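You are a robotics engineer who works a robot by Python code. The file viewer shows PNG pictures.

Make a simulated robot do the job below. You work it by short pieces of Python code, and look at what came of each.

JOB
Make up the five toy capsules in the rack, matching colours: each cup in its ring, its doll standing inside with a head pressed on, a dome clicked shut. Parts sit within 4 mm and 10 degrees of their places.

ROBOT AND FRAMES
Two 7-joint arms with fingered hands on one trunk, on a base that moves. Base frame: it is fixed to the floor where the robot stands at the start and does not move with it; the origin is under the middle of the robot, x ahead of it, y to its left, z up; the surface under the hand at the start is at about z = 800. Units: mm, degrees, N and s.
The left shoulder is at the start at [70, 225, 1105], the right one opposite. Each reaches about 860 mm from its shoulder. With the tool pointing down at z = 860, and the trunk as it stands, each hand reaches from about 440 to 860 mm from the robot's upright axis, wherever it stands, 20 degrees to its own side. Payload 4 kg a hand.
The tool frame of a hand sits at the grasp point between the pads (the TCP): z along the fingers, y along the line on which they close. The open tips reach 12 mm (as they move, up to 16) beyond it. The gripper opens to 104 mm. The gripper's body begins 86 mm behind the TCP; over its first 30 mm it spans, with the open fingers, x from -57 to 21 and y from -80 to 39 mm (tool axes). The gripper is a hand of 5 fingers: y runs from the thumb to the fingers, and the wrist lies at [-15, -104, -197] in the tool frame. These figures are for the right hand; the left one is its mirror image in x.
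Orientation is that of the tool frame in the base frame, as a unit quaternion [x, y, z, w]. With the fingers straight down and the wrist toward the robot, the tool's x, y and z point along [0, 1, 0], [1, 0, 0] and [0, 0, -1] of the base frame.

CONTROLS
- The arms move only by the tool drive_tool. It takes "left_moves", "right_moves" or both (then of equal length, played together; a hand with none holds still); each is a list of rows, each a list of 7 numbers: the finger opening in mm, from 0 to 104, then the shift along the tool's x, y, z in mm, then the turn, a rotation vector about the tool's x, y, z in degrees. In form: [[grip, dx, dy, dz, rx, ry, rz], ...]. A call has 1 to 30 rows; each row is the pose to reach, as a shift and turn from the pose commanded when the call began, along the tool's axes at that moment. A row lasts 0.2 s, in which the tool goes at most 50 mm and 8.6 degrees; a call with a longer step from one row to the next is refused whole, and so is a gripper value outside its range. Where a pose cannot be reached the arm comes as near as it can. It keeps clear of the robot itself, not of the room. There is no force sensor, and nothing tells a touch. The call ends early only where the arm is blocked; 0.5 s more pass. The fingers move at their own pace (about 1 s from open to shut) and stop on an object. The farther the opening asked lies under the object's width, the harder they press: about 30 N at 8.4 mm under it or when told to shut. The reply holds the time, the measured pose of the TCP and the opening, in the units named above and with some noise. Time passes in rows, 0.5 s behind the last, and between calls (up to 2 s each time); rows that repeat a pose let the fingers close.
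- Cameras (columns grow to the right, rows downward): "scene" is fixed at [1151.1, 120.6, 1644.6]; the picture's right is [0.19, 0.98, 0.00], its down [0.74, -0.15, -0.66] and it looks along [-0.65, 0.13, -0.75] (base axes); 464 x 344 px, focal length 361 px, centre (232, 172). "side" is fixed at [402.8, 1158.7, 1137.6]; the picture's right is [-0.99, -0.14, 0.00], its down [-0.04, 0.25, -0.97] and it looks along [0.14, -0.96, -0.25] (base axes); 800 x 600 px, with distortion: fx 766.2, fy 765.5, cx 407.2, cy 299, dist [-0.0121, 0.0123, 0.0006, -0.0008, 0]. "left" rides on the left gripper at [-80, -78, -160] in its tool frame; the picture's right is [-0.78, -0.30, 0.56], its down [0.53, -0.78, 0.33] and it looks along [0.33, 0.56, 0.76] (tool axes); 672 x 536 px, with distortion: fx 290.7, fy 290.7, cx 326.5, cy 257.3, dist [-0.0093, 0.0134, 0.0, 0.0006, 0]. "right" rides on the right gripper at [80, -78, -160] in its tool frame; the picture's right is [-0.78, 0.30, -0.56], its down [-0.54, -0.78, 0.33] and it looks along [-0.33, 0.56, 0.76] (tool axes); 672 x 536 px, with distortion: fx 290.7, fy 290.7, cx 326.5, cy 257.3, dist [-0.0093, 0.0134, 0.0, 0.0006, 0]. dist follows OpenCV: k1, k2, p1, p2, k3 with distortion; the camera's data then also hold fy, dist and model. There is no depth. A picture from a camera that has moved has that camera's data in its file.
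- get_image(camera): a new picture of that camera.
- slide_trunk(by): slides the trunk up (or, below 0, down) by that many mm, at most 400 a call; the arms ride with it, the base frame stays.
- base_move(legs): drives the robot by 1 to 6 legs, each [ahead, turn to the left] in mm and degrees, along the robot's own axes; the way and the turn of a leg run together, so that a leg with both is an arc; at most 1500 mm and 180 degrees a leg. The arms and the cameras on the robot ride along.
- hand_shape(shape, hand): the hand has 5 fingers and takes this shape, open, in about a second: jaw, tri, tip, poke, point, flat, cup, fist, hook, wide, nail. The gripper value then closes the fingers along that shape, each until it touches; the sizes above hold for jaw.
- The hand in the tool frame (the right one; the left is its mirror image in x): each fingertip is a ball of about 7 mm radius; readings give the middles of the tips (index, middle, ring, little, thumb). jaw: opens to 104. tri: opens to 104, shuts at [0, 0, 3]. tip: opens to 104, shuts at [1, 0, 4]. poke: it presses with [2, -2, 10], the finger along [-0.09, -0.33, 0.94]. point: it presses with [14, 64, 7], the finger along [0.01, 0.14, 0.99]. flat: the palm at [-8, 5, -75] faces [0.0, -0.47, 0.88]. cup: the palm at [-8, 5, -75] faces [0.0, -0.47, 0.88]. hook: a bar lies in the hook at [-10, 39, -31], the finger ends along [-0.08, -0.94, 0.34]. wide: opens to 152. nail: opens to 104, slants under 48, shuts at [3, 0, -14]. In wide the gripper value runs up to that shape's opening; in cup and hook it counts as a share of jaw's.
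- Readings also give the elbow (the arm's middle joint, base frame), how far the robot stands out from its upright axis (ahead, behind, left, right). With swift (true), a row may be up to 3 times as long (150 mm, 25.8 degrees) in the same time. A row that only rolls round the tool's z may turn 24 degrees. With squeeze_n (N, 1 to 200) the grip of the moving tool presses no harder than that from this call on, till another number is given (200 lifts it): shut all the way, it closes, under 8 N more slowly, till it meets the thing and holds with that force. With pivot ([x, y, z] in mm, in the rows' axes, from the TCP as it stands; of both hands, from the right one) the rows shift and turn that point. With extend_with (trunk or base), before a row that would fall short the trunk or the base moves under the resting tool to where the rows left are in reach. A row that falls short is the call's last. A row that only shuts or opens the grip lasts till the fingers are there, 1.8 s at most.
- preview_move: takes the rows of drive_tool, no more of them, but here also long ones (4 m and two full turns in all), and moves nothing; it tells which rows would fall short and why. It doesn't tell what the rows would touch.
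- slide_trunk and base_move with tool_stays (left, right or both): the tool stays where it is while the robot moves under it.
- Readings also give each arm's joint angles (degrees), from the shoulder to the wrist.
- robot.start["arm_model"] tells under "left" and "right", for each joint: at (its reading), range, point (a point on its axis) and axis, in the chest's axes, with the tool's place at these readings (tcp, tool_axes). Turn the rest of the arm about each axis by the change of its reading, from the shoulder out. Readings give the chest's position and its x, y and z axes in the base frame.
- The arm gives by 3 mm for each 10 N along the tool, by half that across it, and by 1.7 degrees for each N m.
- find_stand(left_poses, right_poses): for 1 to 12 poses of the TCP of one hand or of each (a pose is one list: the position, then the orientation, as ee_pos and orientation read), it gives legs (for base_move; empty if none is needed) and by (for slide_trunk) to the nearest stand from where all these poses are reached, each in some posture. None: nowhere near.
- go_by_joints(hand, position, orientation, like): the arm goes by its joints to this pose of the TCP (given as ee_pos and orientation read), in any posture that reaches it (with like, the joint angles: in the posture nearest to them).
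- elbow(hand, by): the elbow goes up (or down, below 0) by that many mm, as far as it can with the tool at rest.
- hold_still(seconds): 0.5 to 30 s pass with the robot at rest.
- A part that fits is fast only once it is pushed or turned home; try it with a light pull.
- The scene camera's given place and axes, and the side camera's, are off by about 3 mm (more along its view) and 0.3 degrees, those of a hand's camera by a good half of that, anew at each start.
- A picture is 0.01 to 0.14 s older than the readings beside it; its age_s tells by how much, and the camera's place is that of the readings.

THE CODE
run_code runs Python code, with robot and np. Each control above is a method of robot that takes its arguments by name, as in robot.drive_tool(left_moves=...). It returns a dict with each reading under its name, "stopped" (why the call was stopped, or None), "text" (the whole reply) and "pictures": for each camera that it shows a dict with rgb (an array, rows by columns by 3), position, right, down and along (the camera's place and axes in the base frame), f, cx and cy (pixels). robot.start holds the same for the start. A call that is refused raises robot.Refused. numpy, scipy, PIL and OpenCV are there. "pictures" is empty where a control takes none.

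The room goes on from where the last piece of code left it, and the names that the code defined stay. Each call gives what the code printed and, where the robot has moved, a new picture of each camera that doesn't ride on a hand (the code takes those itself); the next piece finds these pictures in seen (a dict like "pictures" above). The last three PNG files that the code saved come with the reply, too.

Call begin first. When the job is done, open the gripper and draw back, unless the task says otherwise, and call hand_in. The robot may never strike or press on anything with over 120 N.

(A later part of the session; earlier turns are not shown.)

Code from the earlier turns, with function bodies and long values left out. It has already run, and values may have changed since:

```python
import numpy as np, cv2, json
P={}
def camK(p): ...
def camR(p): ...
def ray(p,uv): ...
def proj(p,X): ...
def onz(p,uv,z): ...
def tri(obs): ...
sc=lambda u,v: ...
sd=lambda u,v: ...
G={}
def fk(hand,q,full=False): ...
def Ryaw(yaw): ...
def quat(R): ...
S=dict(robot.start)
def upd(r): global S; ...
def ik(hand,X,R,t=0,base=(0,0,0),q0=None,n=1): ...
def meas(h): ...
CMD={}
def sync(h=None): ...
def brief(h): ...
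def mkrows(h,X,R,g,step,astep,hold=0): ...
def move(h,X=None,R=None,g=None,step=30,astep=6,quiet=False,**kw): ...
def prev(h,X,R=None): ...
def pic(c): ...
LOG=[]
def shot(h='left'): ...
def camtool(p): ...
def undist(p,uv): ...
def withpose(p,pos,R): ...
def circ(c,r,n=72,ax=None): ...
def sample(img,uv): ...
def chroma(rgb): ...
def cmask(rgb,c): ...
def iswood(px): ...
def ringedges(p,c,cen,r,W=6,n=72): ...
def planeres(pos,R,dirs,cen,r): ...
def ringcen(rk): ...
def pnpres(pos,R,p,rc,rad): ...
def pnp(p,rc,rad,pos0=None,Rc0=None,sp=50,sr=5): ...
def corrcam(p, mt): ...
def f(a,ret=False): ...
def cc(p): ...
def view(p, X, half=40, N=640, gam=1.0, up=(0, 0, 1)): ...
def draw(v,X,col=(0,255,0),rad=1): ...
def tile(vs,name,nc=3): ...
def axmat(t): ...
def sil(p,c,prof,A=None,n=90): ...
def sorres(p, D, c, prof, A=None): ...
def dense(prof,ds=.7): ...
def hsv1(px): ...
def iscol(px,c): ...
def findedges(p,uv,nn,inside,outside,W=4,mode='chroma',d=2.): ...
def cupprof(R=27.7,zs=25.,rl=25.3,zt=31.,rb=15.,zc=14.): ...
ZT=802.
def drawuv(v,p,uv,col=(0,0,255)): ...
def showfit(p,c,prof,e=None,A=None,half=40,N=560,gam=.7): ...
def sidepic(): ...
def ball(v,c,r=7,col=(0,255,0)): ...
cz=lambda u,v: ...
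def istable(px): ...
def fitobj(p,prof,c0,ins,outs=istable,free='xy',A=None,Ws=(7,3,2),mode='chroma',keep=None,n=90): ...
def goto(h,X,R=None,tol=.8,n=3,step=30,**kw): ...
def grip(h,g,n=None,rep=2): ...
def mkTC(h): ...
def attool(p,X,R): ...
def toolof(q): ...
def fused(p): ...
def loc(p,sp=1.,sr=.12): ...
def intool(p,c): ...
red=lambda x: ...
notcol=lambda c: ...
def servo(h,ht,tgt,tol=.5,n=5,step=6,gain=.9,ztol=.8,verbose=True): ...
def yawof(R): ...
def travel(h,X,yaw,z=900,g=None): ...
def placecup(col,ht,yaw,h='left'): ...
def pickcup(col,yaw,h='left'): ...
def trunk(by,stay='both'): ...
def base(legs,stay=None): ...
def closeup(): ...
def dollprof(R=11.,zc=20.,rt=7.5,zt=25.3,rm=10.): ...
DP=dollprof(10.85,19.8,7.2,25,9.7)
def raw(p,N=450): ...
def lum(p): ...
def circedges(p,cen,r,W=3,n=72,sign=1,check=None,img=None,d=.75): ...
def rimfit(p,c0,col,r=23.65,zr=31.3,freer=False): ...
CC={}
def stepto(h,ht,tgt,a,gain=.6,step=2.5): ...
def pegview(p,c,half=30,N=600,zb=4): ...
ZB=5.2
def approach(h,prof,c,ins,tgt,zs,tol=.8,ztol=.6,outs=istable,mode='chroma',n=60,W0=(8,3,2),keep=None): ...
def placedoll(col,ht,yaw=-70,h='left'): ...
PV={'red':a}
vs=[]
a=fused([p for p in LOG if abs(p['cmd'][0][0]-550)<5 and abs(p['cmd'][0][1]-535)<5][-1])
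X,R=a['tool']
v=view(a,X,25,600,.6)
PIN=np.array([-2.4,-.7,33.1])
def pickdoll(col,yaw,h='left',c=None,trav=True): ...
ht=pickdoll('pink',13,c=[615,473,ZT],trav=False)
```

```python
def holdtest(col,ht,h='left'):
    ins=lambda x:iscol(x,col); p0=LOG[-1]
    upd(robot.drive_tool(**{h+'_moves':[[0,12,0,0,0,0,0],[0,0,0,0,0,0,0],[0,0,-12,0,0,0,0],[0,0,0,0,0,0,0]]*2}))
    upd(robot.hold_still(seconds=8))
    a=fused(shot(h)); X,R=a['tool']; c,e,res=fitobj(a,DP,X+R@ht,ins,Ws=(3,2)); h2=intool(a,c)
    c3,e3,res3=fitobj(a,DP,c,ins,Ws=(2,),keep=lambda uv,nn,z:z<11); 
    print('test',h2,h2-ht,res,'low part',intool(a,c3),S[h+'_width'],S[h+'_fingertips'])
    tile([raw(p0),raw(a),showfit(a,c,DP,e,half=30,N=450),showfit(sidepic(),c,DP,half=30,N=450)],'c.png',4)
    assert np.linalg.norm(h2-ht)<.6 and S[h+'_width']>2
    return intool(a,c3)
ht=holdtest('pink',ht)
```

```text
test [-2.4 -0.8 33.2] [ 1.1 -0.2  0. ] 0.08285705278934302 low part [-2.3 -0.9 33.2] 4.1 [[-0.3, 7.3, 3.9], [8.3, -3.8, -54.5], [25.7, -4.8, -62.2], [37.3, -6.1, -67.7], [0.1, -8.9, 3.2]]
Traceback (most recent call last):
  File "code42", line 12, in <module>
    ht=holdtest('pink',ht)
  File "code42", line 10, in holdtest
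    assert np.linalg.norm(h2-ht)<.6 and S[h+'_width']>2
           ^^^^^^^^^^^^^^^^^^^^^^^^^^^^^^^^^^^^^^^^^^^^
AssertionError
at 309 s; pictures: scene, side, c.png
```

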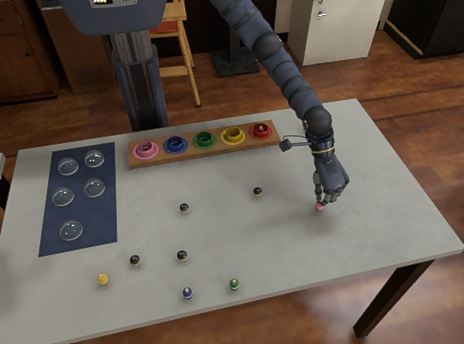

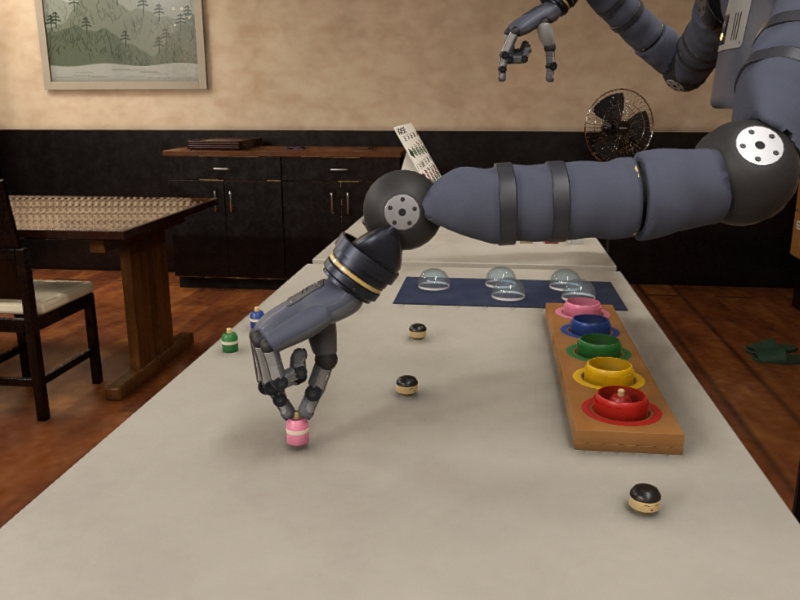

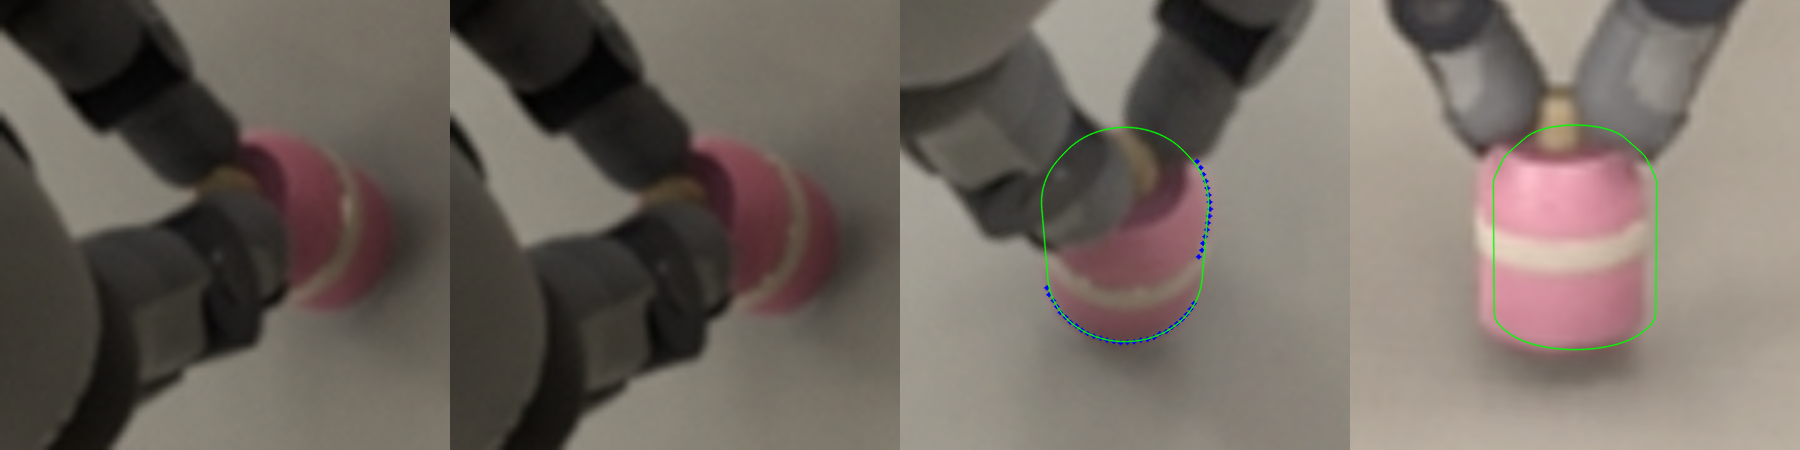

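```python
ht=holdtest('pink',np.array([-2.4,-.8,33.2]))
move('left',CMD['left'][0]+[0,0,55],step=12,quiet=True)
move('left',[450,230,897],Ryaw(-35),step=20,astep=5,quiet=True)
a=fused(shot()); X,R=a['tool']; c,e,res=fitobj(a,DP,X+R@ht,lambda x:iscol(x,'pink'),Ws=(3,2)); print(intool(a,c),res); assert np.linalg.norm(intool(a,c)-ht)<1.2
ht=intool(a,c)
placedoll('pink',ht)
```

```text
test [-2.4 -0.8 33.2] [0. 0. 0.] 0.09080493612121557 low part [-2.3 -0.9 33.2] 4.1 [[-0.3, 7.3, 3.9], [8.3, -3.8, -54.5], [25.7, -4.8, -62.2], [37.3, -6.1, -67.7], [0.1, -8.9, 3.2]]
[-2.2 -0.8 33.2] 0.04038262545078216
  servo 0 err [-4.7 -1.6 18.7] corr [ 0.  -0.6  0.1]
  servo 1 err [-0.3 -0.1 -3.1] corr [-0.6 -0.3  0.5]
  servo 2 err [-0.3 -0.  -0.2] corr [-0.5 -0.5  0.2]
cup [ 0. -0.  0.] 56 0.1242625041141191
  servo 0 err [-0.3 -0.  19.8] corr [-0.4 -0.5  0.2]
  servo 1 err [0.1 0.4 0.1] corr [ 0.6 -0.3  0. ]
  step err [0.4 0.5 0.5] w 4.0 cmd-tool [1.  0.5 2.2]
  step err [ 0.4 -0.6  0.2] w 4.0 cmd-tool [0.8 1.3 1.9]
  step err [-0.6 -0.   0.7] w 4.0 cmd-tool [1.5 1.1 1.2]
grip 15 w 15.5 tips [[-0.9, 14.0, 3.7], [9.0, -3.3, -48.2], [0.4, -14.7, 3.2]] [305.2, 6.8, 849.1]
grip 50 w 48.9 tips [[-0.2, 31.5, 3.9], [8.5, -3.5, -47.5], [-0.3, -32.7, 2.6]] [306.1, 7.8, 878.9]
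at 337 s; pictures: scene, side, c.png, b.png
```

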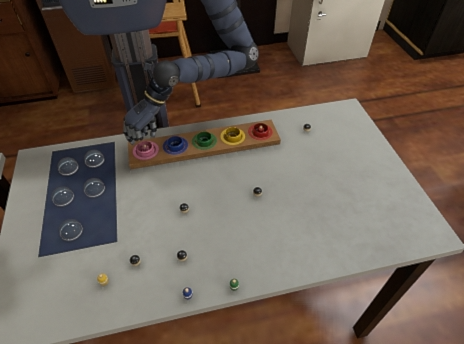

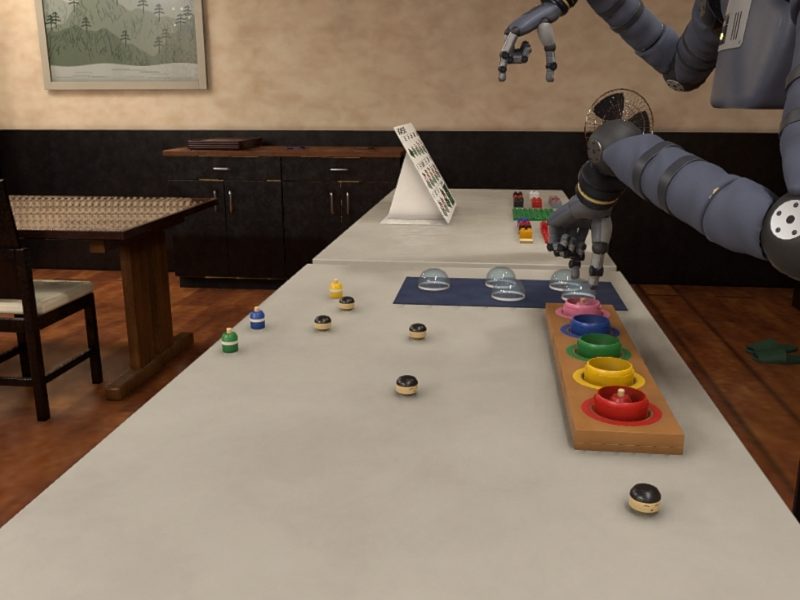

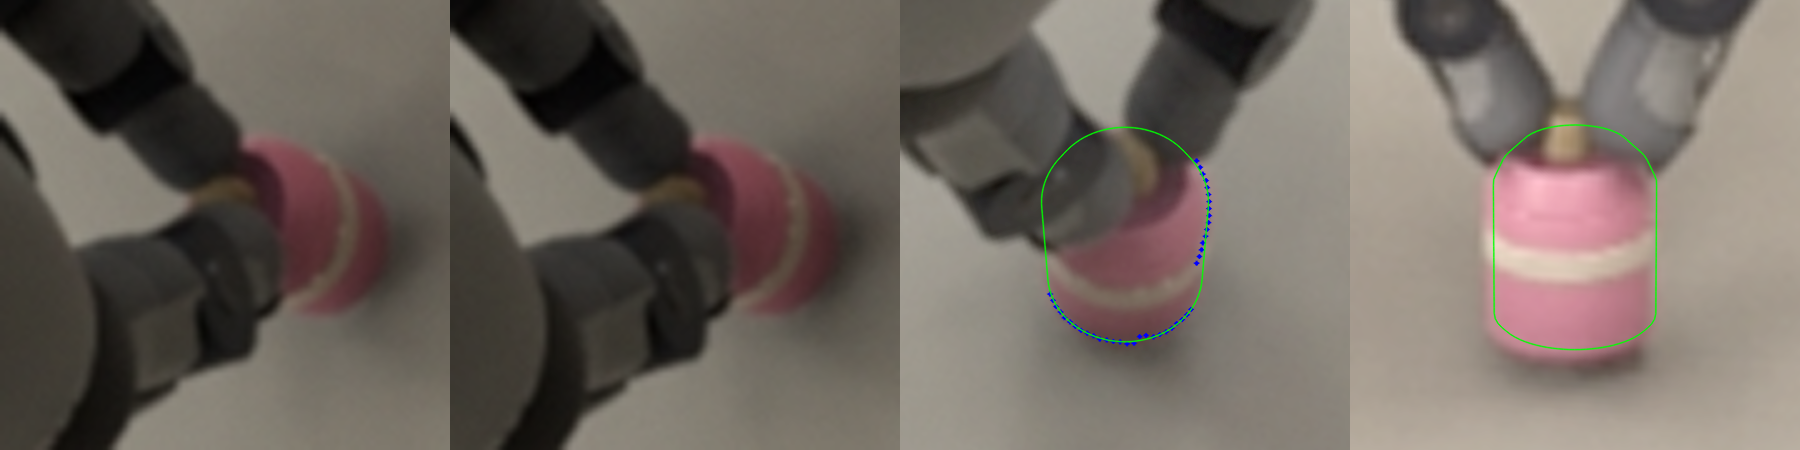

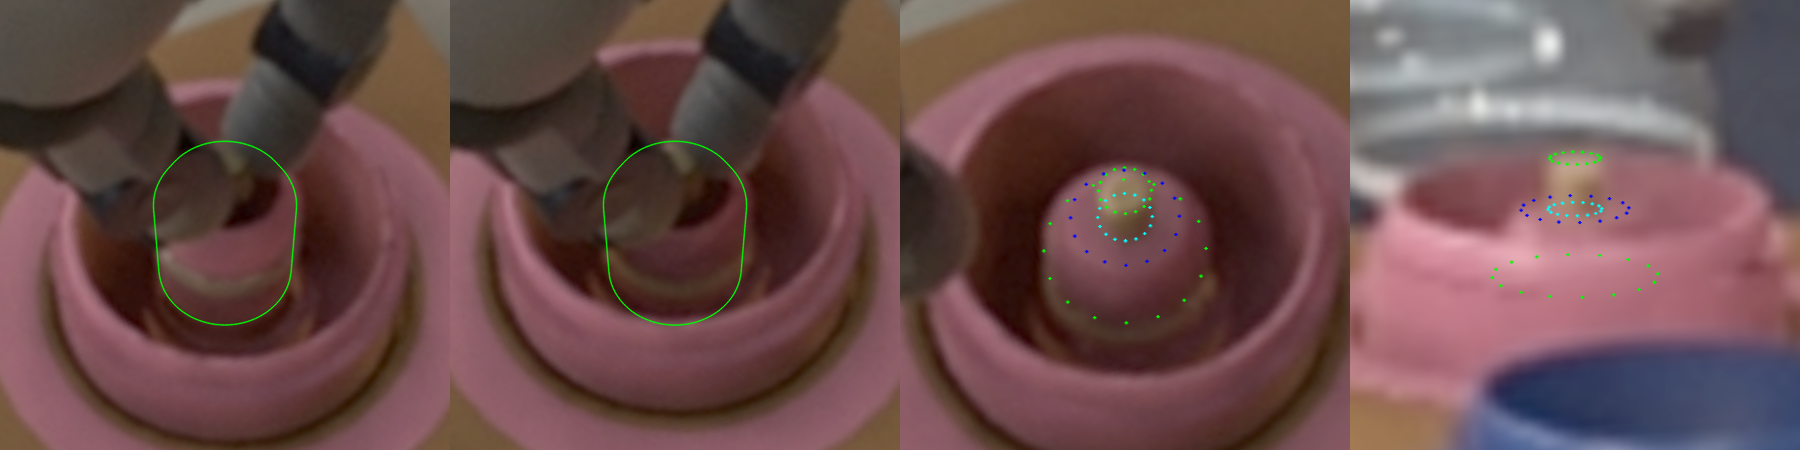

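```python
travel('left',[430,200],-45,920)
travel('left',[480,380],-10,920)
base([[0,-20]])
b=S['robot x, y, heading']
for k,yaw in [('peg_green',-5),('peg_blue',-12),('peg_yellow',-30),('ring_green',-90),('ring_blue',-90),('ring_yellow',-90),('ring_green',-75),('ring_yellow',-75),('ring_red',-75),('ring_pink',-80)]:
    q,e,m,el=ik('left',[G[k][0]+3,G[k][1],840],Ryaw(yaw),200,b,q0=S['left_joint angles']); print(k,yaw,q.round(0),round(e,1),round(m),el.round(0))
prev('left',[792,197,835],Ryaw(-5))
prev('left',[296,196,850],Ryaw(-85))
```

```text
[-2.8, -1.7, -20.1] [0.5, 1.1, 1304.8]
left [579.5 188.  918.3] -30.51017919636534
right [ 243.5 -494.9 1179.8] -0.2420342363484129
peg_green -5 [ 41.  30. -19.  42.  31. -45.   7.] 0.0 40 [ 275.  383. 1100.]
peg_blue -12 [ 47.  23. -33.  39.  32. -43.  12.] 0.0 37 [ 308.  345. 1110.]
peg_yellow -30 [ 53.  14. -59.  45.  38. -42.  22.] 0.0 37 [ 334.  291. 1117.]
ring_green -90 [  1.  88. -66. 124.  89.  -9. -59.] 0.0 20 [  78.  554. 1278.]
ring_blue -90 [-16.  67. -37. 127.  54. -34. -29.] 0.0 17 [  48.  524. 1166.]
ring_yellow -90 [ -8.  98. -67. 114.   5.  17.  22.] 0.0 30 [  81.  554. 1330.]
ring_green -75 [ -1.  89. -69. 126. -23.  -8.  62.] 0.0 18 [  76.  554. 1281.]
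ring_yellow -75 [ -5.  98. -75. 117.  50.  16. -12.] 0.0 27 [  77.  554. 1332.]
ring_red -75 [ -7. 101. -80. 103.  36.  34.   2.] 0.0 41 [  78.  553. 1347.]
ring_pink -80 [-11.  43. -37. 127.  33. -53. -13.] 0.0 17 [  38.  442. 1058.]
every row is in reach
left fingertips at the last pose, as now bent (base frame): [[824.0, 195.0, 832.0], [788.0, 207.0, 883.0], [787.0, 223.0, 891.0], [787.0, 234.0, 898.0], [759.0, 200.0, 833.0]]
every row is in reach
left fingertips at the last pose, as now bent (base frame): [[299.0, 164.0, 846.0], [304.0, 201.0, 897.0], [320.0, 205.0, 905.0], [331.0, 207.0, 912.0], [293.0, 229.0, 847.0]]
at 344 s; pictures: scene, side
```

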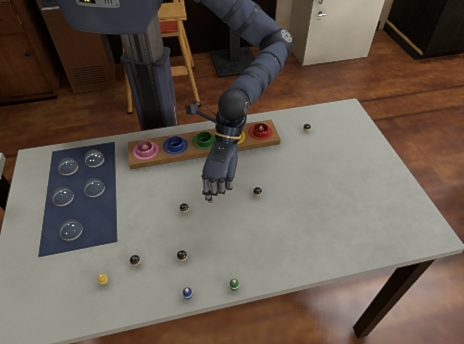

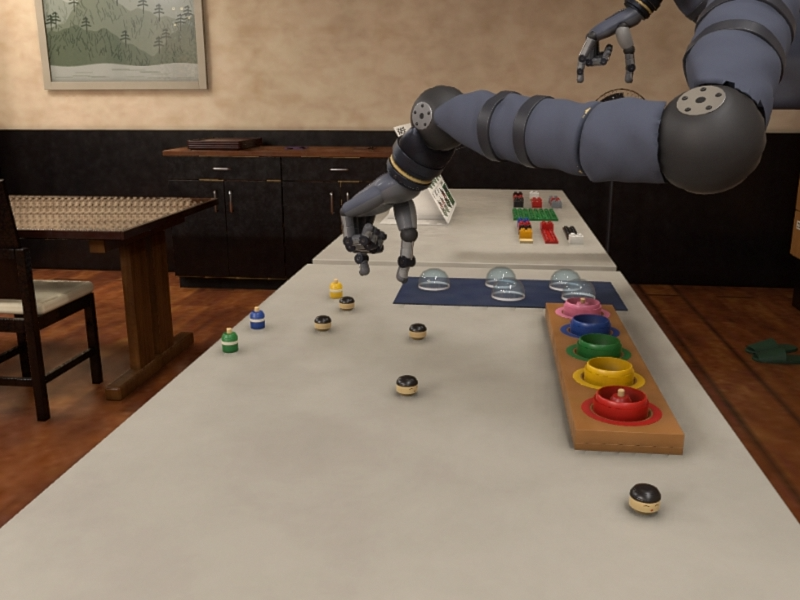

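```python
def holdtest(col,ht,h='left'):
    ins=lambda x:iscol(x,col); p0=LOG[-1]
    for k in range(3):
        upd(robot.drive_tool(**{h+'_moves':[[0,10,0,0,0,0,0],[0,0,0,0,0,0,0],[0,0,-10,0,0,0,0],[0,0,0,0,0,0,0]]*2}))
        upd(robot.hold_still(seconds=6))
        a=fused(shot(h)); X,R=a['tool']; c,e,res=fitobj(a,DP,X+R@ht,ins,Ws=(3,2)); h2=intool(a,c)
        print('test',h2,h2-ht,round(res,2),S[h+'_width'],[S[h+'_fingertips'][i] for i in(0,4)])
        ok=np.linalg.norm(h2-ht)<.35; ht=h2
        if ok or S[h+'_width']<2: break
    tile([raw(p0),raw(a),showfit(a,c,DP,e,half=30,N=450),showfit(sidepic(),c,DP,half=30,N=450)],'c.png',4)
    assert ok and S[h+'_width']>2 and np.linalg.norm((ht-PIN)[:2])<2.5
    return ht
ht=pickdoll('green',-5)
assert S['left_width']>2
ht=holdtest('green',ht)
```

```text
[797.1 199.3 802. ] 0.1 35 [ 1.   6.5 57.5]
   [797.3 199.3 802. ] 0.12 34 [-3.1  0.6 41.9]
   [798.1 199.2 802. ] 0.19 35 [-1.6  1.  31.9]
   [797.4 200.  802. ] 0.12 34 [-0.9 -0.5 34.7]
   [797.7 199.7 802. ] 0.13 34 [-2.2 -0.3 32.9]
grip 20 w 19.4 tips [[-0.7, 13.0, 2.7], [9.4, -3.8, -50.9], [0.2, -11.5, 2.1]] [798.9, 201.4, 835.5]
grip 13 w 11.0 tips [[-0.7, 12.8, 4.3], [7.8, -3.7, -47.0], [-0.4, -14.3, 2.9]] [798.9, 201.4, 835.5]
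grip 0 w 0.0 tips [[-1.9, 3.6, 3.9], [8.1, -2.1, -54.3], [-0.7, -6.0, 2.7]] [798.9, 201.4, 835.5]
Traceback (most recent call last):
  File "code45", line 14, in <module>
    ht=pickdoll('green',-5)
  File "code41", line 13, in pickdoll
    a=fused(shot(h)); X,R=a['tool']; c,e,res=fitobj(a,DP,X+R@np.r_[it[:2],it[2]+.2],ins,Ws=(3,2)); ht=intool(a,c); print('held',ht,res,len(e),S[h+'_width'],S[h+'_fingertips'])
                                             ~~~~~~^^^^^^^^^^^^^^^^^^^^^^^^^^^^^^^^^^^^^^^^^^^^^^
  File "code15", line 11, in fitobj
    if len(e)<8: raise RuntimeError('few edges %d'%len(e))
                 ^^^^^^^^^^^^^^^^^^^^^^^^^^^^^^^^^^^^^^^^^
RuntimeError: few edges 6
at 359 s; pictures: scene, side
```

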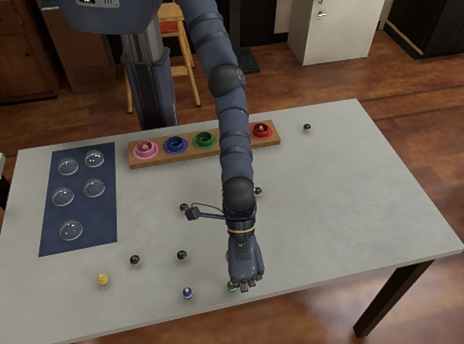

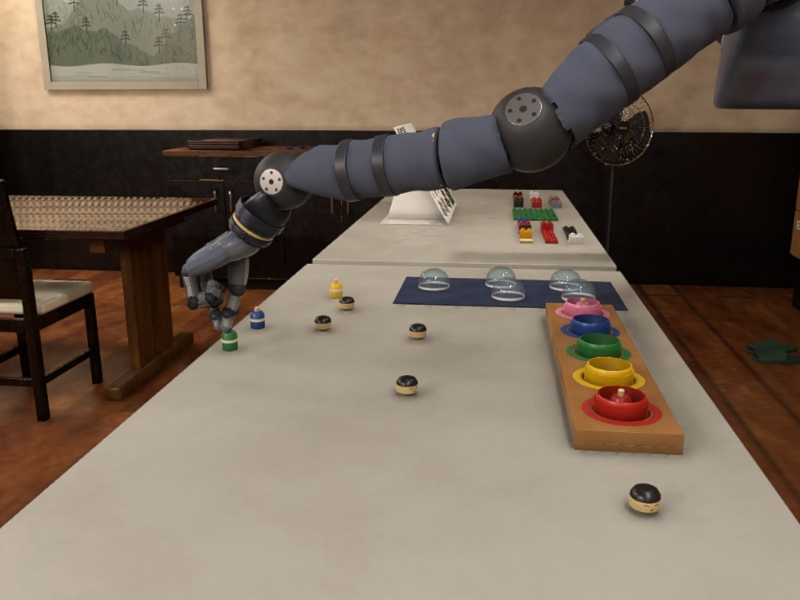

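```python
c=np.array([797.7,199.7,802]); sp=sidepic()
a0=fused(LOG[-2]); a1=fused(LOG[-1])
grn=lambda x:iscol(x,'green')
c,e,res=fitobj(a0,DP,c,grn,Ws=(3,2),n=60)
vs=[showfit(a0,c,DP,e,half=35,N=600),showfit(a1,c,DP,half=35,N=600),showfit(sp,c,DP,half=35,N=600)]
tile(vs,'a.png',3)
cs,e,res=fitobj(P['side_c'],DP,c,grn,Ws=(6,3,2),n=40); print(cs,res)
for k in ['peg_green','peg_blue','peg_yellow','peg_pink','peg_red']: print(k,G[k])
```

```text
[794.  193.4 802. ] 0.21539361426952625
peg_green [788.4 198.4 832.8]
peg_blue [788.1  86.1 833.1]
peg_yellow [ 713.8 -109.2  832.6]
peg_pink [611.8 469.9 832.9]
peg_red [546.2 535.7 832.8]
at 361 s; pictures: a.png
```

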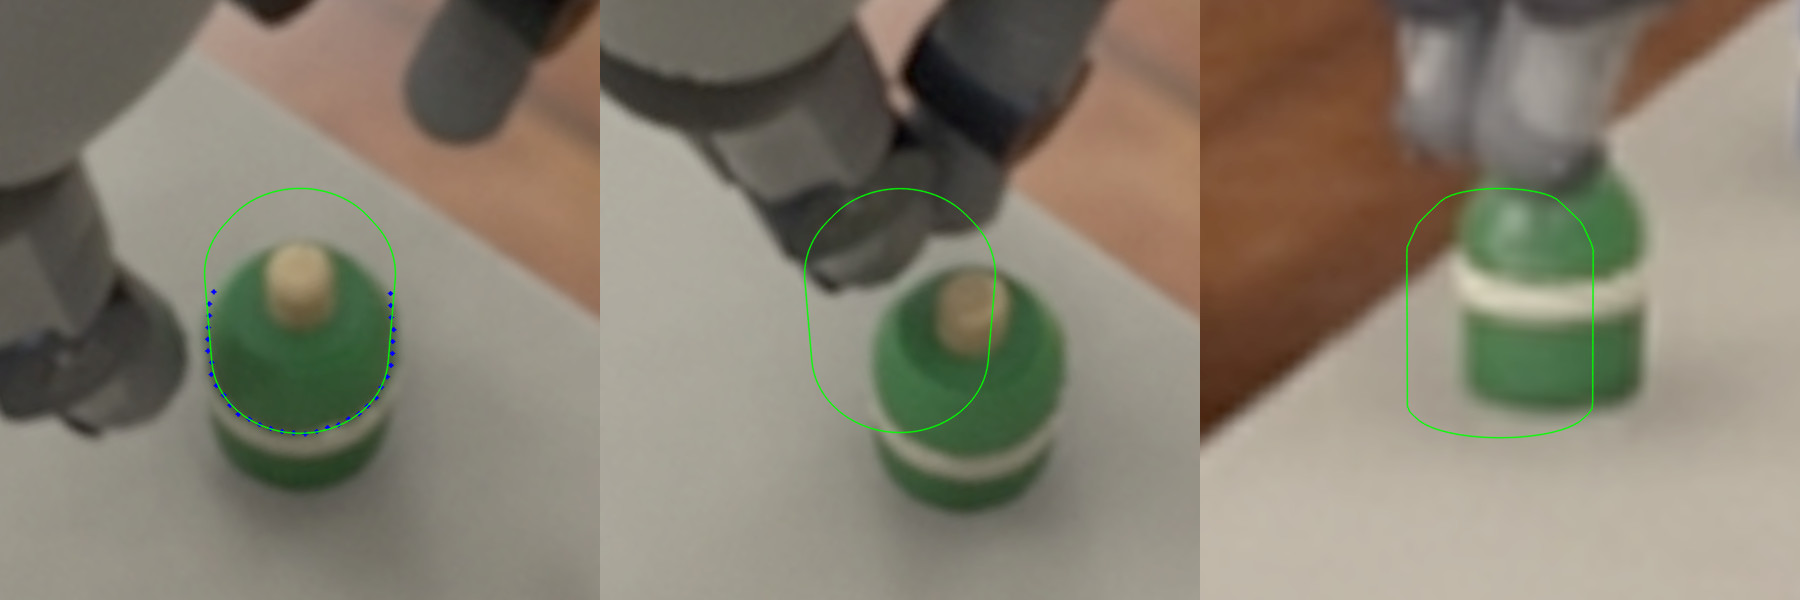

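```python
def masksearch(p,prof,c0,ins,rng=16,st=1.):
    c0=np.array(c0,float); q,_,_=sil(p,c0,prof,None,60); u0=q.mean(0)
    J=np.c_[sil(p,c0+[1,0,0],prof,None,60)[0].mean(0)-u0,sil(p,c0+[0,1,0],prof,None,60)[0].mean(0)-u0]
    m=ins(p['rgb'].reshape(-1,3)).reshape(p['rgb'].shape[:2]).astype(np.float32)-.3
    K=np.zeros((201,201),np.uint8); cv2.fillPoly(K,[np.round((q-np.round(u0)+100)*16).astype(np.int32)],1,cv2.LINE_8,4)
    sc_=cv2.filter2D(m,-1,K.astype(np.float32))
    g=np.arange(-rng,rng+.01,st); dd=np.array([(x,y) for x in g for y in g]); val=sample(sc_[...,None],np.round(u0)+dd@J.T)[:,0]
    return c0+np.r_[dd[np.argmax(val)],0]
def approach(h,prof,c,ins,tgt,zs,tol=.8,ztol=.6,outs=istable,mode='chroma',n=60,keep=None,minE=38,init=None):
    R=CMD[h][1]; tgt=np.array(tgt,float); first=True
    for dz in list(zs)+[None]:
        a=fused(shot(h))
        if first: c=masksearch(a,prof,c,ins) if init is None else init(a,c)
        c,e,res=fitobj(a,prof,c,ins,outs,Ws=(3,2),n=n,mode=mode,keep=keep); first=False; it=intool(a,c)
        print('  ',c,round(res,2),len(e),it)
        if res>.5 or len(e)<minE:
            tile([showfit(a,c,prof,e,half=35,N=600)],'a.png',1); raise RuntimeError('doubtful fit')
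        if dz is None or (np.linalg.norm((it-tgt)[:2])<tol and abs(it[2]-tgt[2])<ztol): break
        d=c-R@tgt+[0,0,dz]-a['tool'][0]
        move(h,CMD[h][0]+d*np.array([.8,.8,1 if abs(d[2])>3 else .75]),step=8,quiet=True)
    return a,c,e,it
def aimdoll(col,yaw,h='left',c=None,trav=True):
    ins=lambda x:iscol(x,col); c=np.r_[G['peg_'+col][:2]+[3.5,-3],ZT] if c is None else np.array(c,float)
    if trav: travel(h,c,yaw,890,g=36)
    else: grip(h,36,4)
    move(h,np.r_[c[:2],858],step=15,quiet=True)
    a,c,e,it=approach(h,DP,c,ins,PIN,[10,0,0,0,0,0,0],tol=.7)
    tile([showfit(a,c,DP,e,half=30,N=450),showfit(sidepic(),c,DP,half=30,N=450)],'a.png',2)
    assert np.linalg.norm((it-PIN)[:2])<1.4 and abs(it[2]-33.1)<1.1
    return it
def pinchdoll(col,it,h='left'):
    ins=lambda x:iscol(x,col)
    grip(h,20,4); grip(h,13,4); grip(h,0,4,5); assert S[h+'_width']>2
    move(h,CMD[h][0]+[0,0,5],step=2,quiet=True); upd(robot.hold_still(seconds=3.))
    a=fused(shot(h)); X,R=a['tool']; c,e,res=fitobj(a,DP,X+R@np.r_[it[:2],it[2]+.2],ins,Ws=(3,2)); ht=intool(a,c); print('held',ht,res,len(e),S[h+'_width'])
    assert S[h+'_width']>2
    return holdtest(col,ht,h)
move('left',CMD['left'][0]+[0,0,20],step=5,quiet=True)
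it=aimdoll('green',-5,c=[792,187,ZT],trav=False)
```

```text
grip 36 w 33.5 tips [[0.5, 24.1, 4.7], [8.3, -3.7, -47.0], [-0.5, -25.7, 3.2]] [800.3, 200.6, 861.6]
   [795.6 186.6 802. ] 0.29 47 [ 1.1  3.6 57. ]
   [794.7 187.  802. ] 0.24 46 [-1.4  0.3 42.2]
   [794.5 187.5 802. ] 0.27 47 [-3.4 -0.4 33.3]
   [795.7 187.7 802. ] 0.21 47 [-1.9 -0.1 33.8]
   [795.7 186.9 802. ] 0.24 45 [-2.8 -0.4 33. ]
at 370 s; pictures: scene, side, a.png
```

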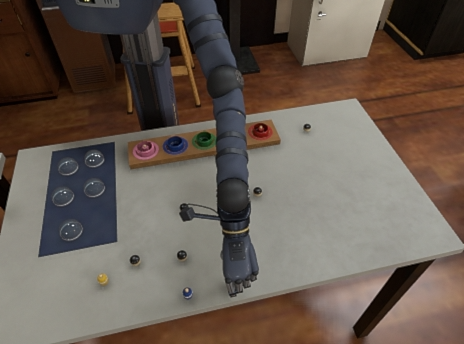

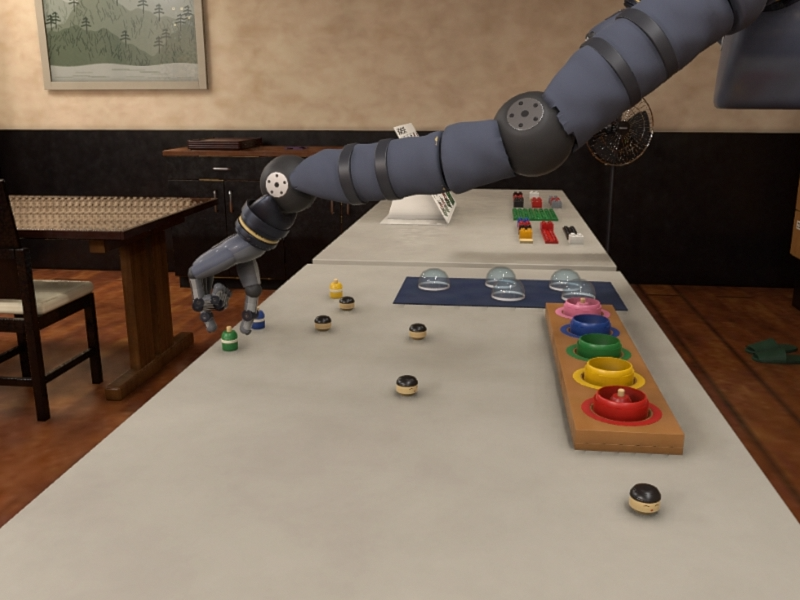

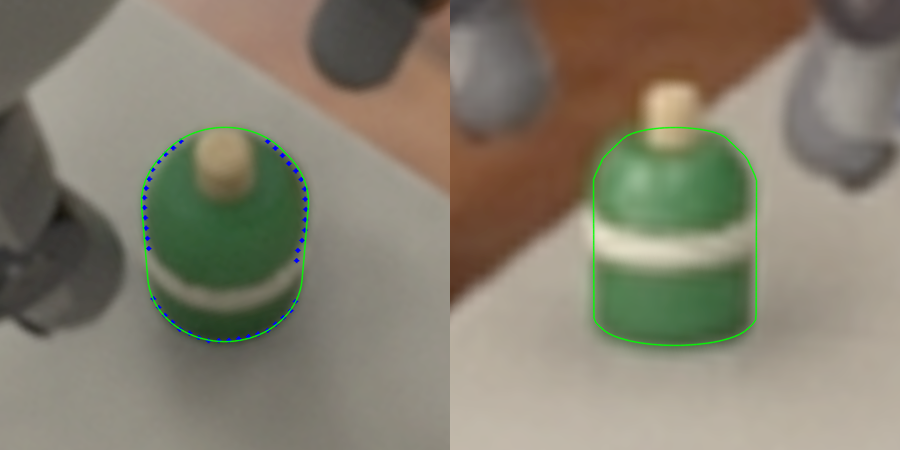

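```python
def sideavg(n=4):
    ps=[sidepic() for i in range(n)]; p=ps[0]; p['rgb']=np.mean([q['rgb'] for q in ps],0).astype(np.uint8); return p
grip('left',26,4,3)
a=fused(shot()); c,e,res=fitobj(a,DP,[795.7,187,ZT],grn,Ws=(3,2),n=60); print(intool(a,c))
sp=sideavg(); cs,e2,res=fitobj(sp,DP,c,grn,Ws=(3,2),n=40); print(c,cs)
v=view(sp,c+[0,0,28],32,800,.7); X,R=a['tool']
for i,r in((0,6.5),(4,7.6)): ball(v,X+R@(np.array(S['left_fingertips'][i])+[-2.1,-.4,-2.3]),r)
draw(v,circ(c+[0,0,32],3.4,16)); draw(v,circ(c,10.85,24))
tile([v],'a.png',1)
```

```text
grip 26 w 27.6 tips [[0.0, 20.0, 4.7], [8.3, -3.7, -47.0], [0.4, -21.7, 3.1]] [796.0, 189.9, 835.1]
[-2.9 -0.7 33.2]
[795.4 187.1 802. ] [796.8 187.1 802. ]
at 371 s; pictures: scene, side, a.png
```

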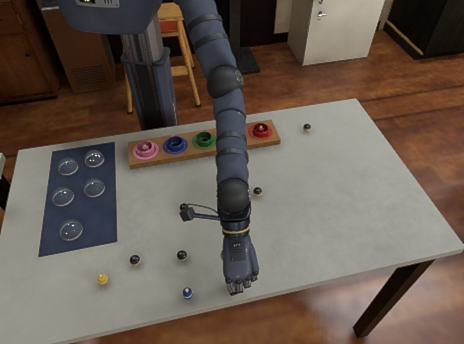

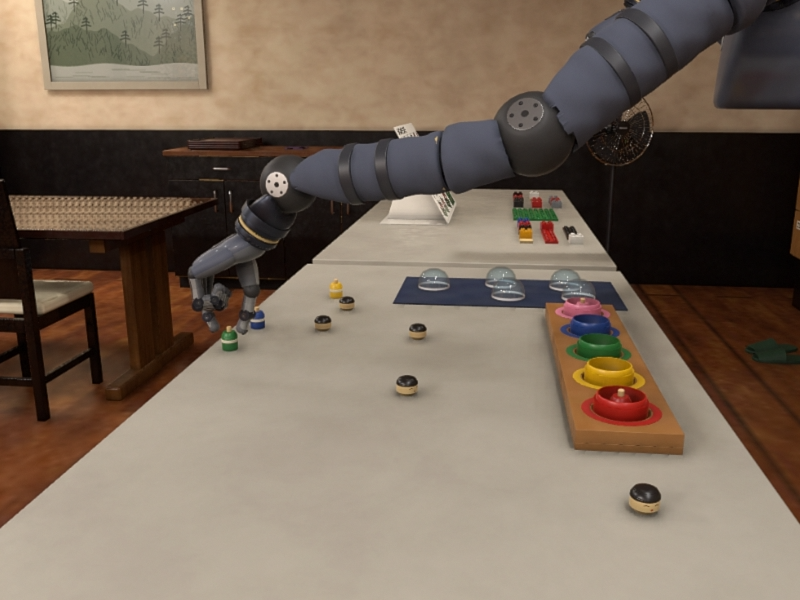

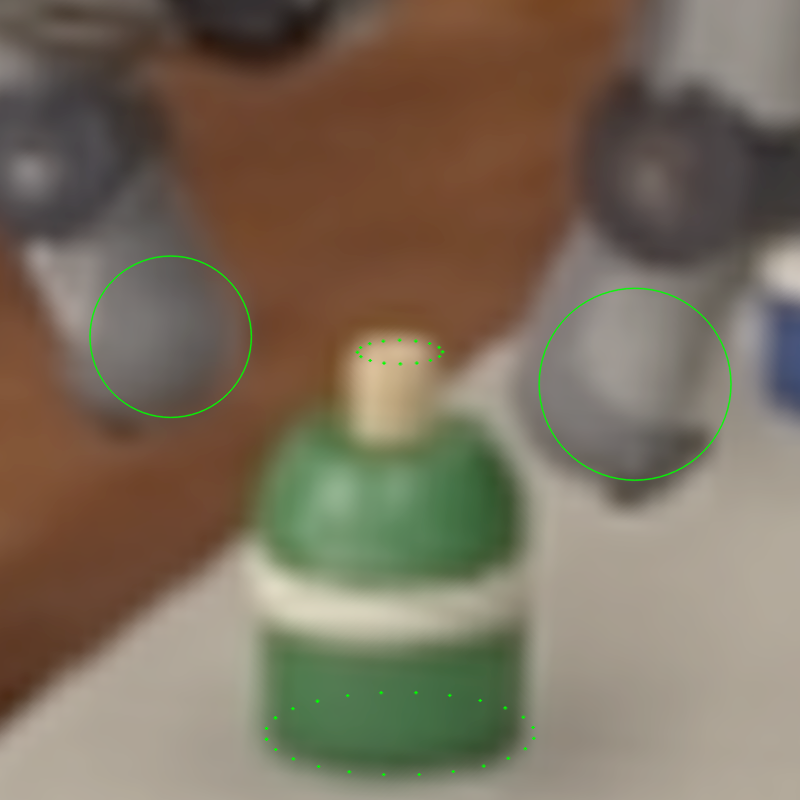

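```python
ht=pinchdoll('green',np.array([-2.9,-.7,32.9]))
```

```text
grip 20 w 17.0 tips [[-0.2, 17.2, 3.9], [8.3, -3.7, -47.0], [-0.3, -18.5, 3.4]] [796.0, 189.8, 835.1]
grip 13 w 11.4 tips [[-0.6, 13.1, 3.9], [8.3, -3.7, -47.0], [0.2, -13.5, 2.7]] [796.0, 189.9, 835.1]
grip 0 w 0.1 tips [[-2.2, 7.8, 5.6], [9.1, -4.7, -54.2], [0.6, -9.8, 2.8]] [796.7, 189.9, 836.1]
Traceback (most recent call last):
  File "code49", line 2, in <module>
    ht=pinchdoll('green',np.array([-2.9,-.7,32.9]))
  File "code47", line 34, in pinchdoll
    grip(h,20,4); grip(h,13,4); grip(h,0,4,5); assert S[h+'_width']>2
                                                      ^^^^^^^^^^^^^^^
AssertionError
at 375 s; pictures: scene, side
```

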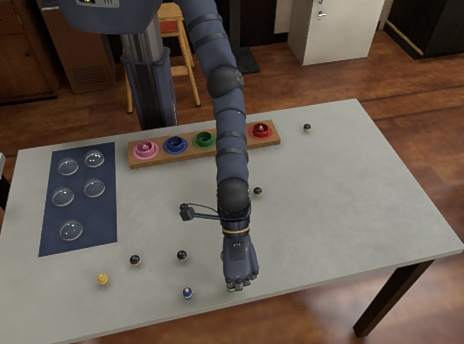

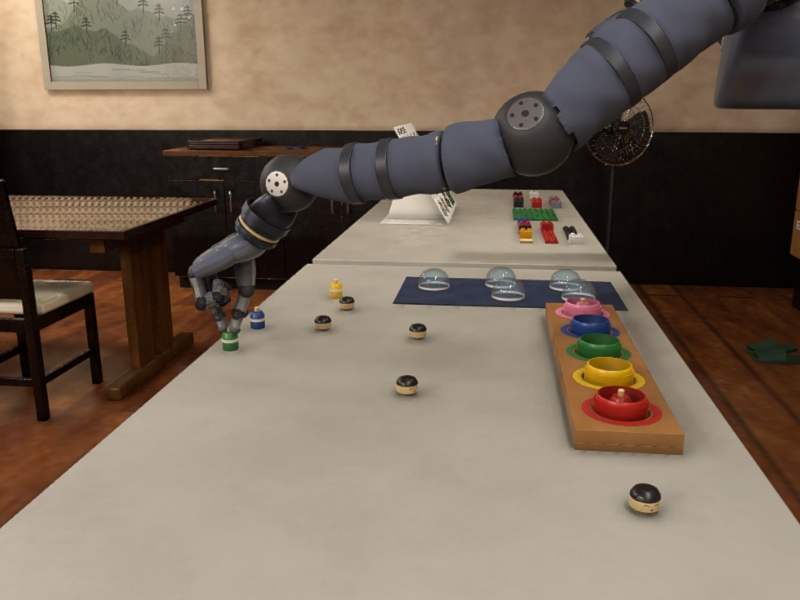

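```python
upd(robot.hold_still(seconds=.5)); print(S['left_width'],S['left_fingertips'],S['left_ee_pos'])
a=fused(shot()); sp=sideavg()
c=masksearch(a,DP,[795.4,187,ZT],grn); c,e,res=fitobj(a,DP,c,grn,Ws=(3,2),n=60); print(c,intool(a,c),res)
tile([showfit(a,c,DP,e,half=32,N=700),showfit(sp,c,DP,half=32,N=700)],'a.png',2)
```

```text
0.1 [[-2.2, 7.8, 5.6], [9.1, -4.7, -54.2], [24.6, -5.7, -61.5], [36.0, -7.2, -66.6], [0.6, -9.8, 2.8]] [796.7, 189.9, 836.1]
[794.8 186.  802. ] [-3.9 -1.1 33.6] 0.14119345395793756
at 376 s; pictures: scene, side, a.png
```

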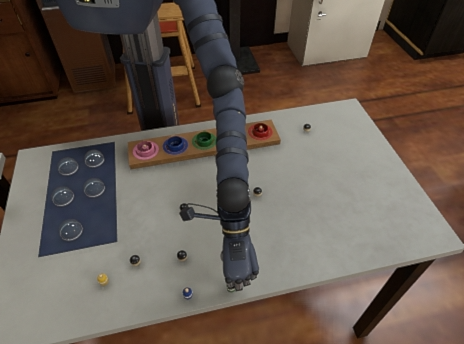

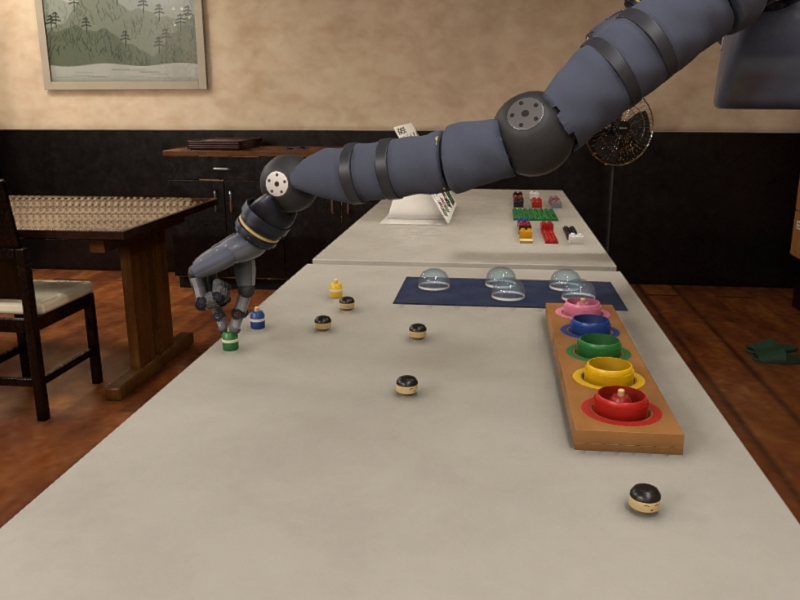

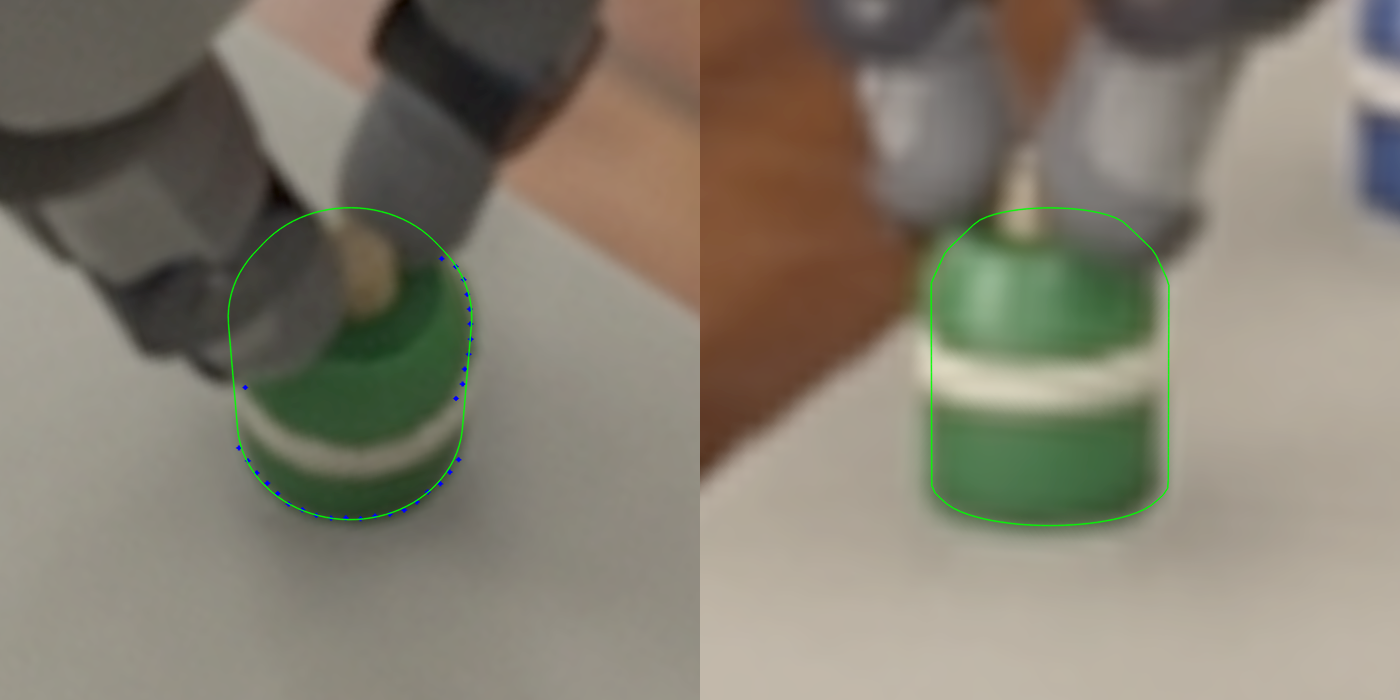

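```python
grip('left',14,4,3); grip('left',30,4,3)
a,c,e,it=approach('left',DP,c,grn,[-2.1,-.6,33.9],[0,0,0,0,0,0],tol=.6,ztol=.4,minE=34)
def sidecheck(a,c,h='left'):
    sp=sideavg(); v=view(sp,c+[0,0,28],32,700,.7); X,R=a['tool']
    for i,r in((0,6.5),(4,7.6)): ball(v,X+R@(np.array(S[h+'_fingertips'][i])+[-2.1,-.4,-2.3]),r)
    draw(v,circ(c+[0,0,32],3.4,16)); draw(v,circ(c,10.85,24)); return v
tile([showfit(a,c,DP,e,half=32,N=700),sidecheck(a,c)],'a.png',2)
```

```text
grip 14 w 12.6 tips [[-1.4, 14.2, 3.0], [8.2, -3.4, -47.9], [0.3, -15.6, 3.0]] [795.6, 189.9, 835.2]
grip 30 w 26.6 tips [[0.1, 22.0, 4.5], [8.0, -4.4, -46.4], [0.4, -22.5, 3.6]] [795.6, 190.0, 835.2]
   [793.5 185.8 802. ] 0.24 47 [-4.1 -1.5 32.7]
   [794.2 186.9 802. ] 0.27 46 [-2.5 -0.4 34.2]
at 379 s; pictures: scene, side, a.png
```

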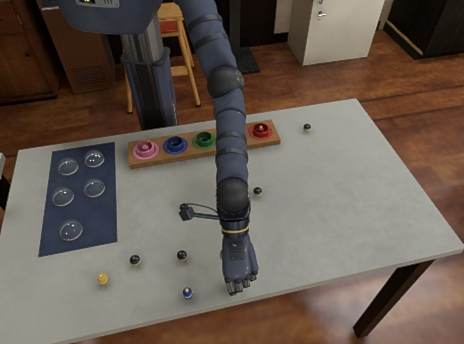

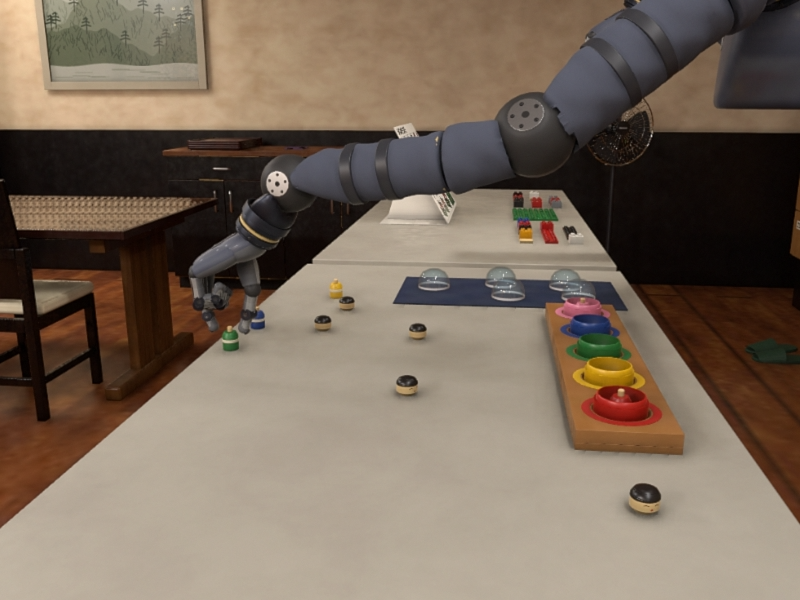

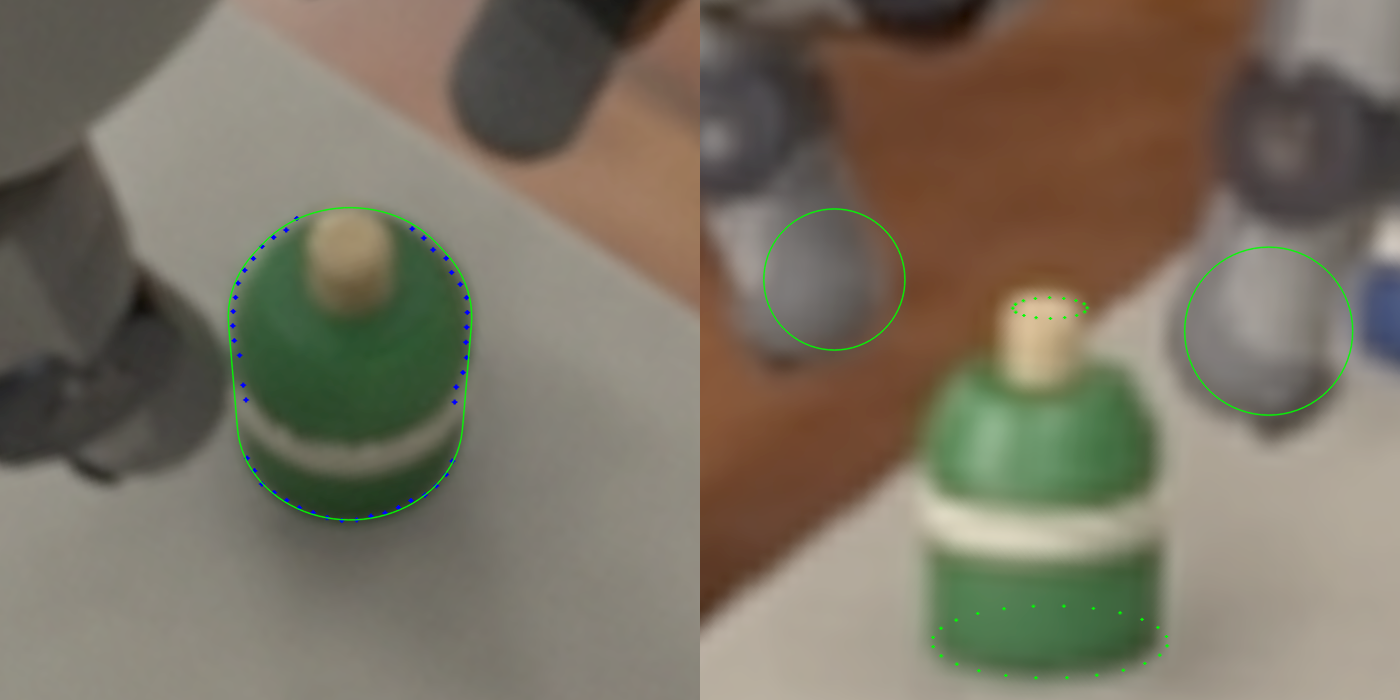

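```python
ht=pinchdoll('green',np.array([-2.6,-.7,33.2]))
```

```text
grip 20 w 17.2 tips [[-1.5, 15.4, 4.0], [7.8, -3.8, -49.1], [0.1, -16.9, 3.3]] [795.5, 189.2, 836.5]
grip 13 w 14.2 tips [[-1.2, 12.7, 4.5], [9.1, -3.2, -47.2], [-0.1, -14.1, 2.2]] [795.4, 189.2, 836.4]
grip 0 w 5.5 tips [[-0.9, 9.4, 4.6], [7.9, -2.7, -55.2], [-0.7, -7.8, 1.8]] [795.4, 189.2, 836.5]
held [-6.8  1.8 33.4] 0.14008985275151567 49 0.0
Traceback (most recent call last):
  File "code52", line 2, in <module>
    ht=pinchdoll('green',np.array([-2.6,-.7,33.2]))
  File "code47", line 37, in pinchdoll
    assert S[h+'_width']>2
           ^^^^^^^^^^^^^^^
AssertionError
at 389 s; pictures: scene, side
```

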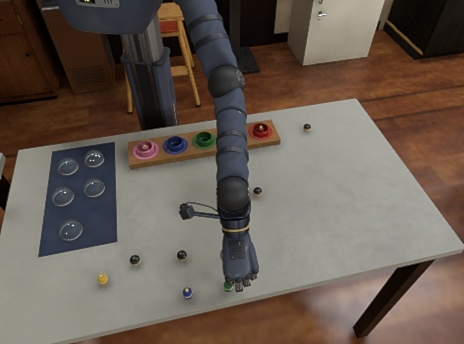

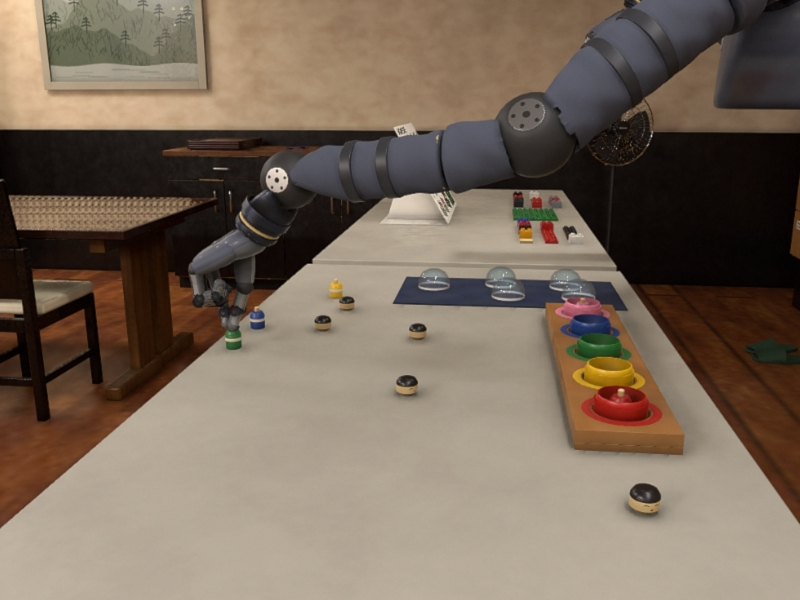

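```python
move('left',CMD['left'][0]+[0,0,20],step=5,quiet=True)
grip('left',36,4)
move('left',[793,176,858],quiet=True)
a,c,e,it=approach('left',DP,[793,175,ZT],grn,[-2.0,-.6,33.7],[10,0,0,0,0,0,0],tol=.5,ztol=.4,minE=34)
tile([showfit(a,c,DP,e,half=32,N=700),sidecheck(a,c)],'a.png',2)
```

```text
grip 36 w 36.3 tips [[0.0, 25.6, 3.4], [7.7, -3.9, -46.5], [0.2, -25.5, 2.7]] [795.7, 188.9, 860.8]
   [792.8 180.  802. ] 0.24 47 [ 3.7  1.1 55.7]
   [793.7 180.3 802. ] 0.21 47 [-1.4 -0.5 43.9]
   [793.  179.5 802. ] 0.22 47 [-2.1 -1.1 34.2]
   [792.6 180.2 802. ] 0.21 45 [-1.9 -0.1 34. ]
at 396 s; pictures: scene, side, a.png
```

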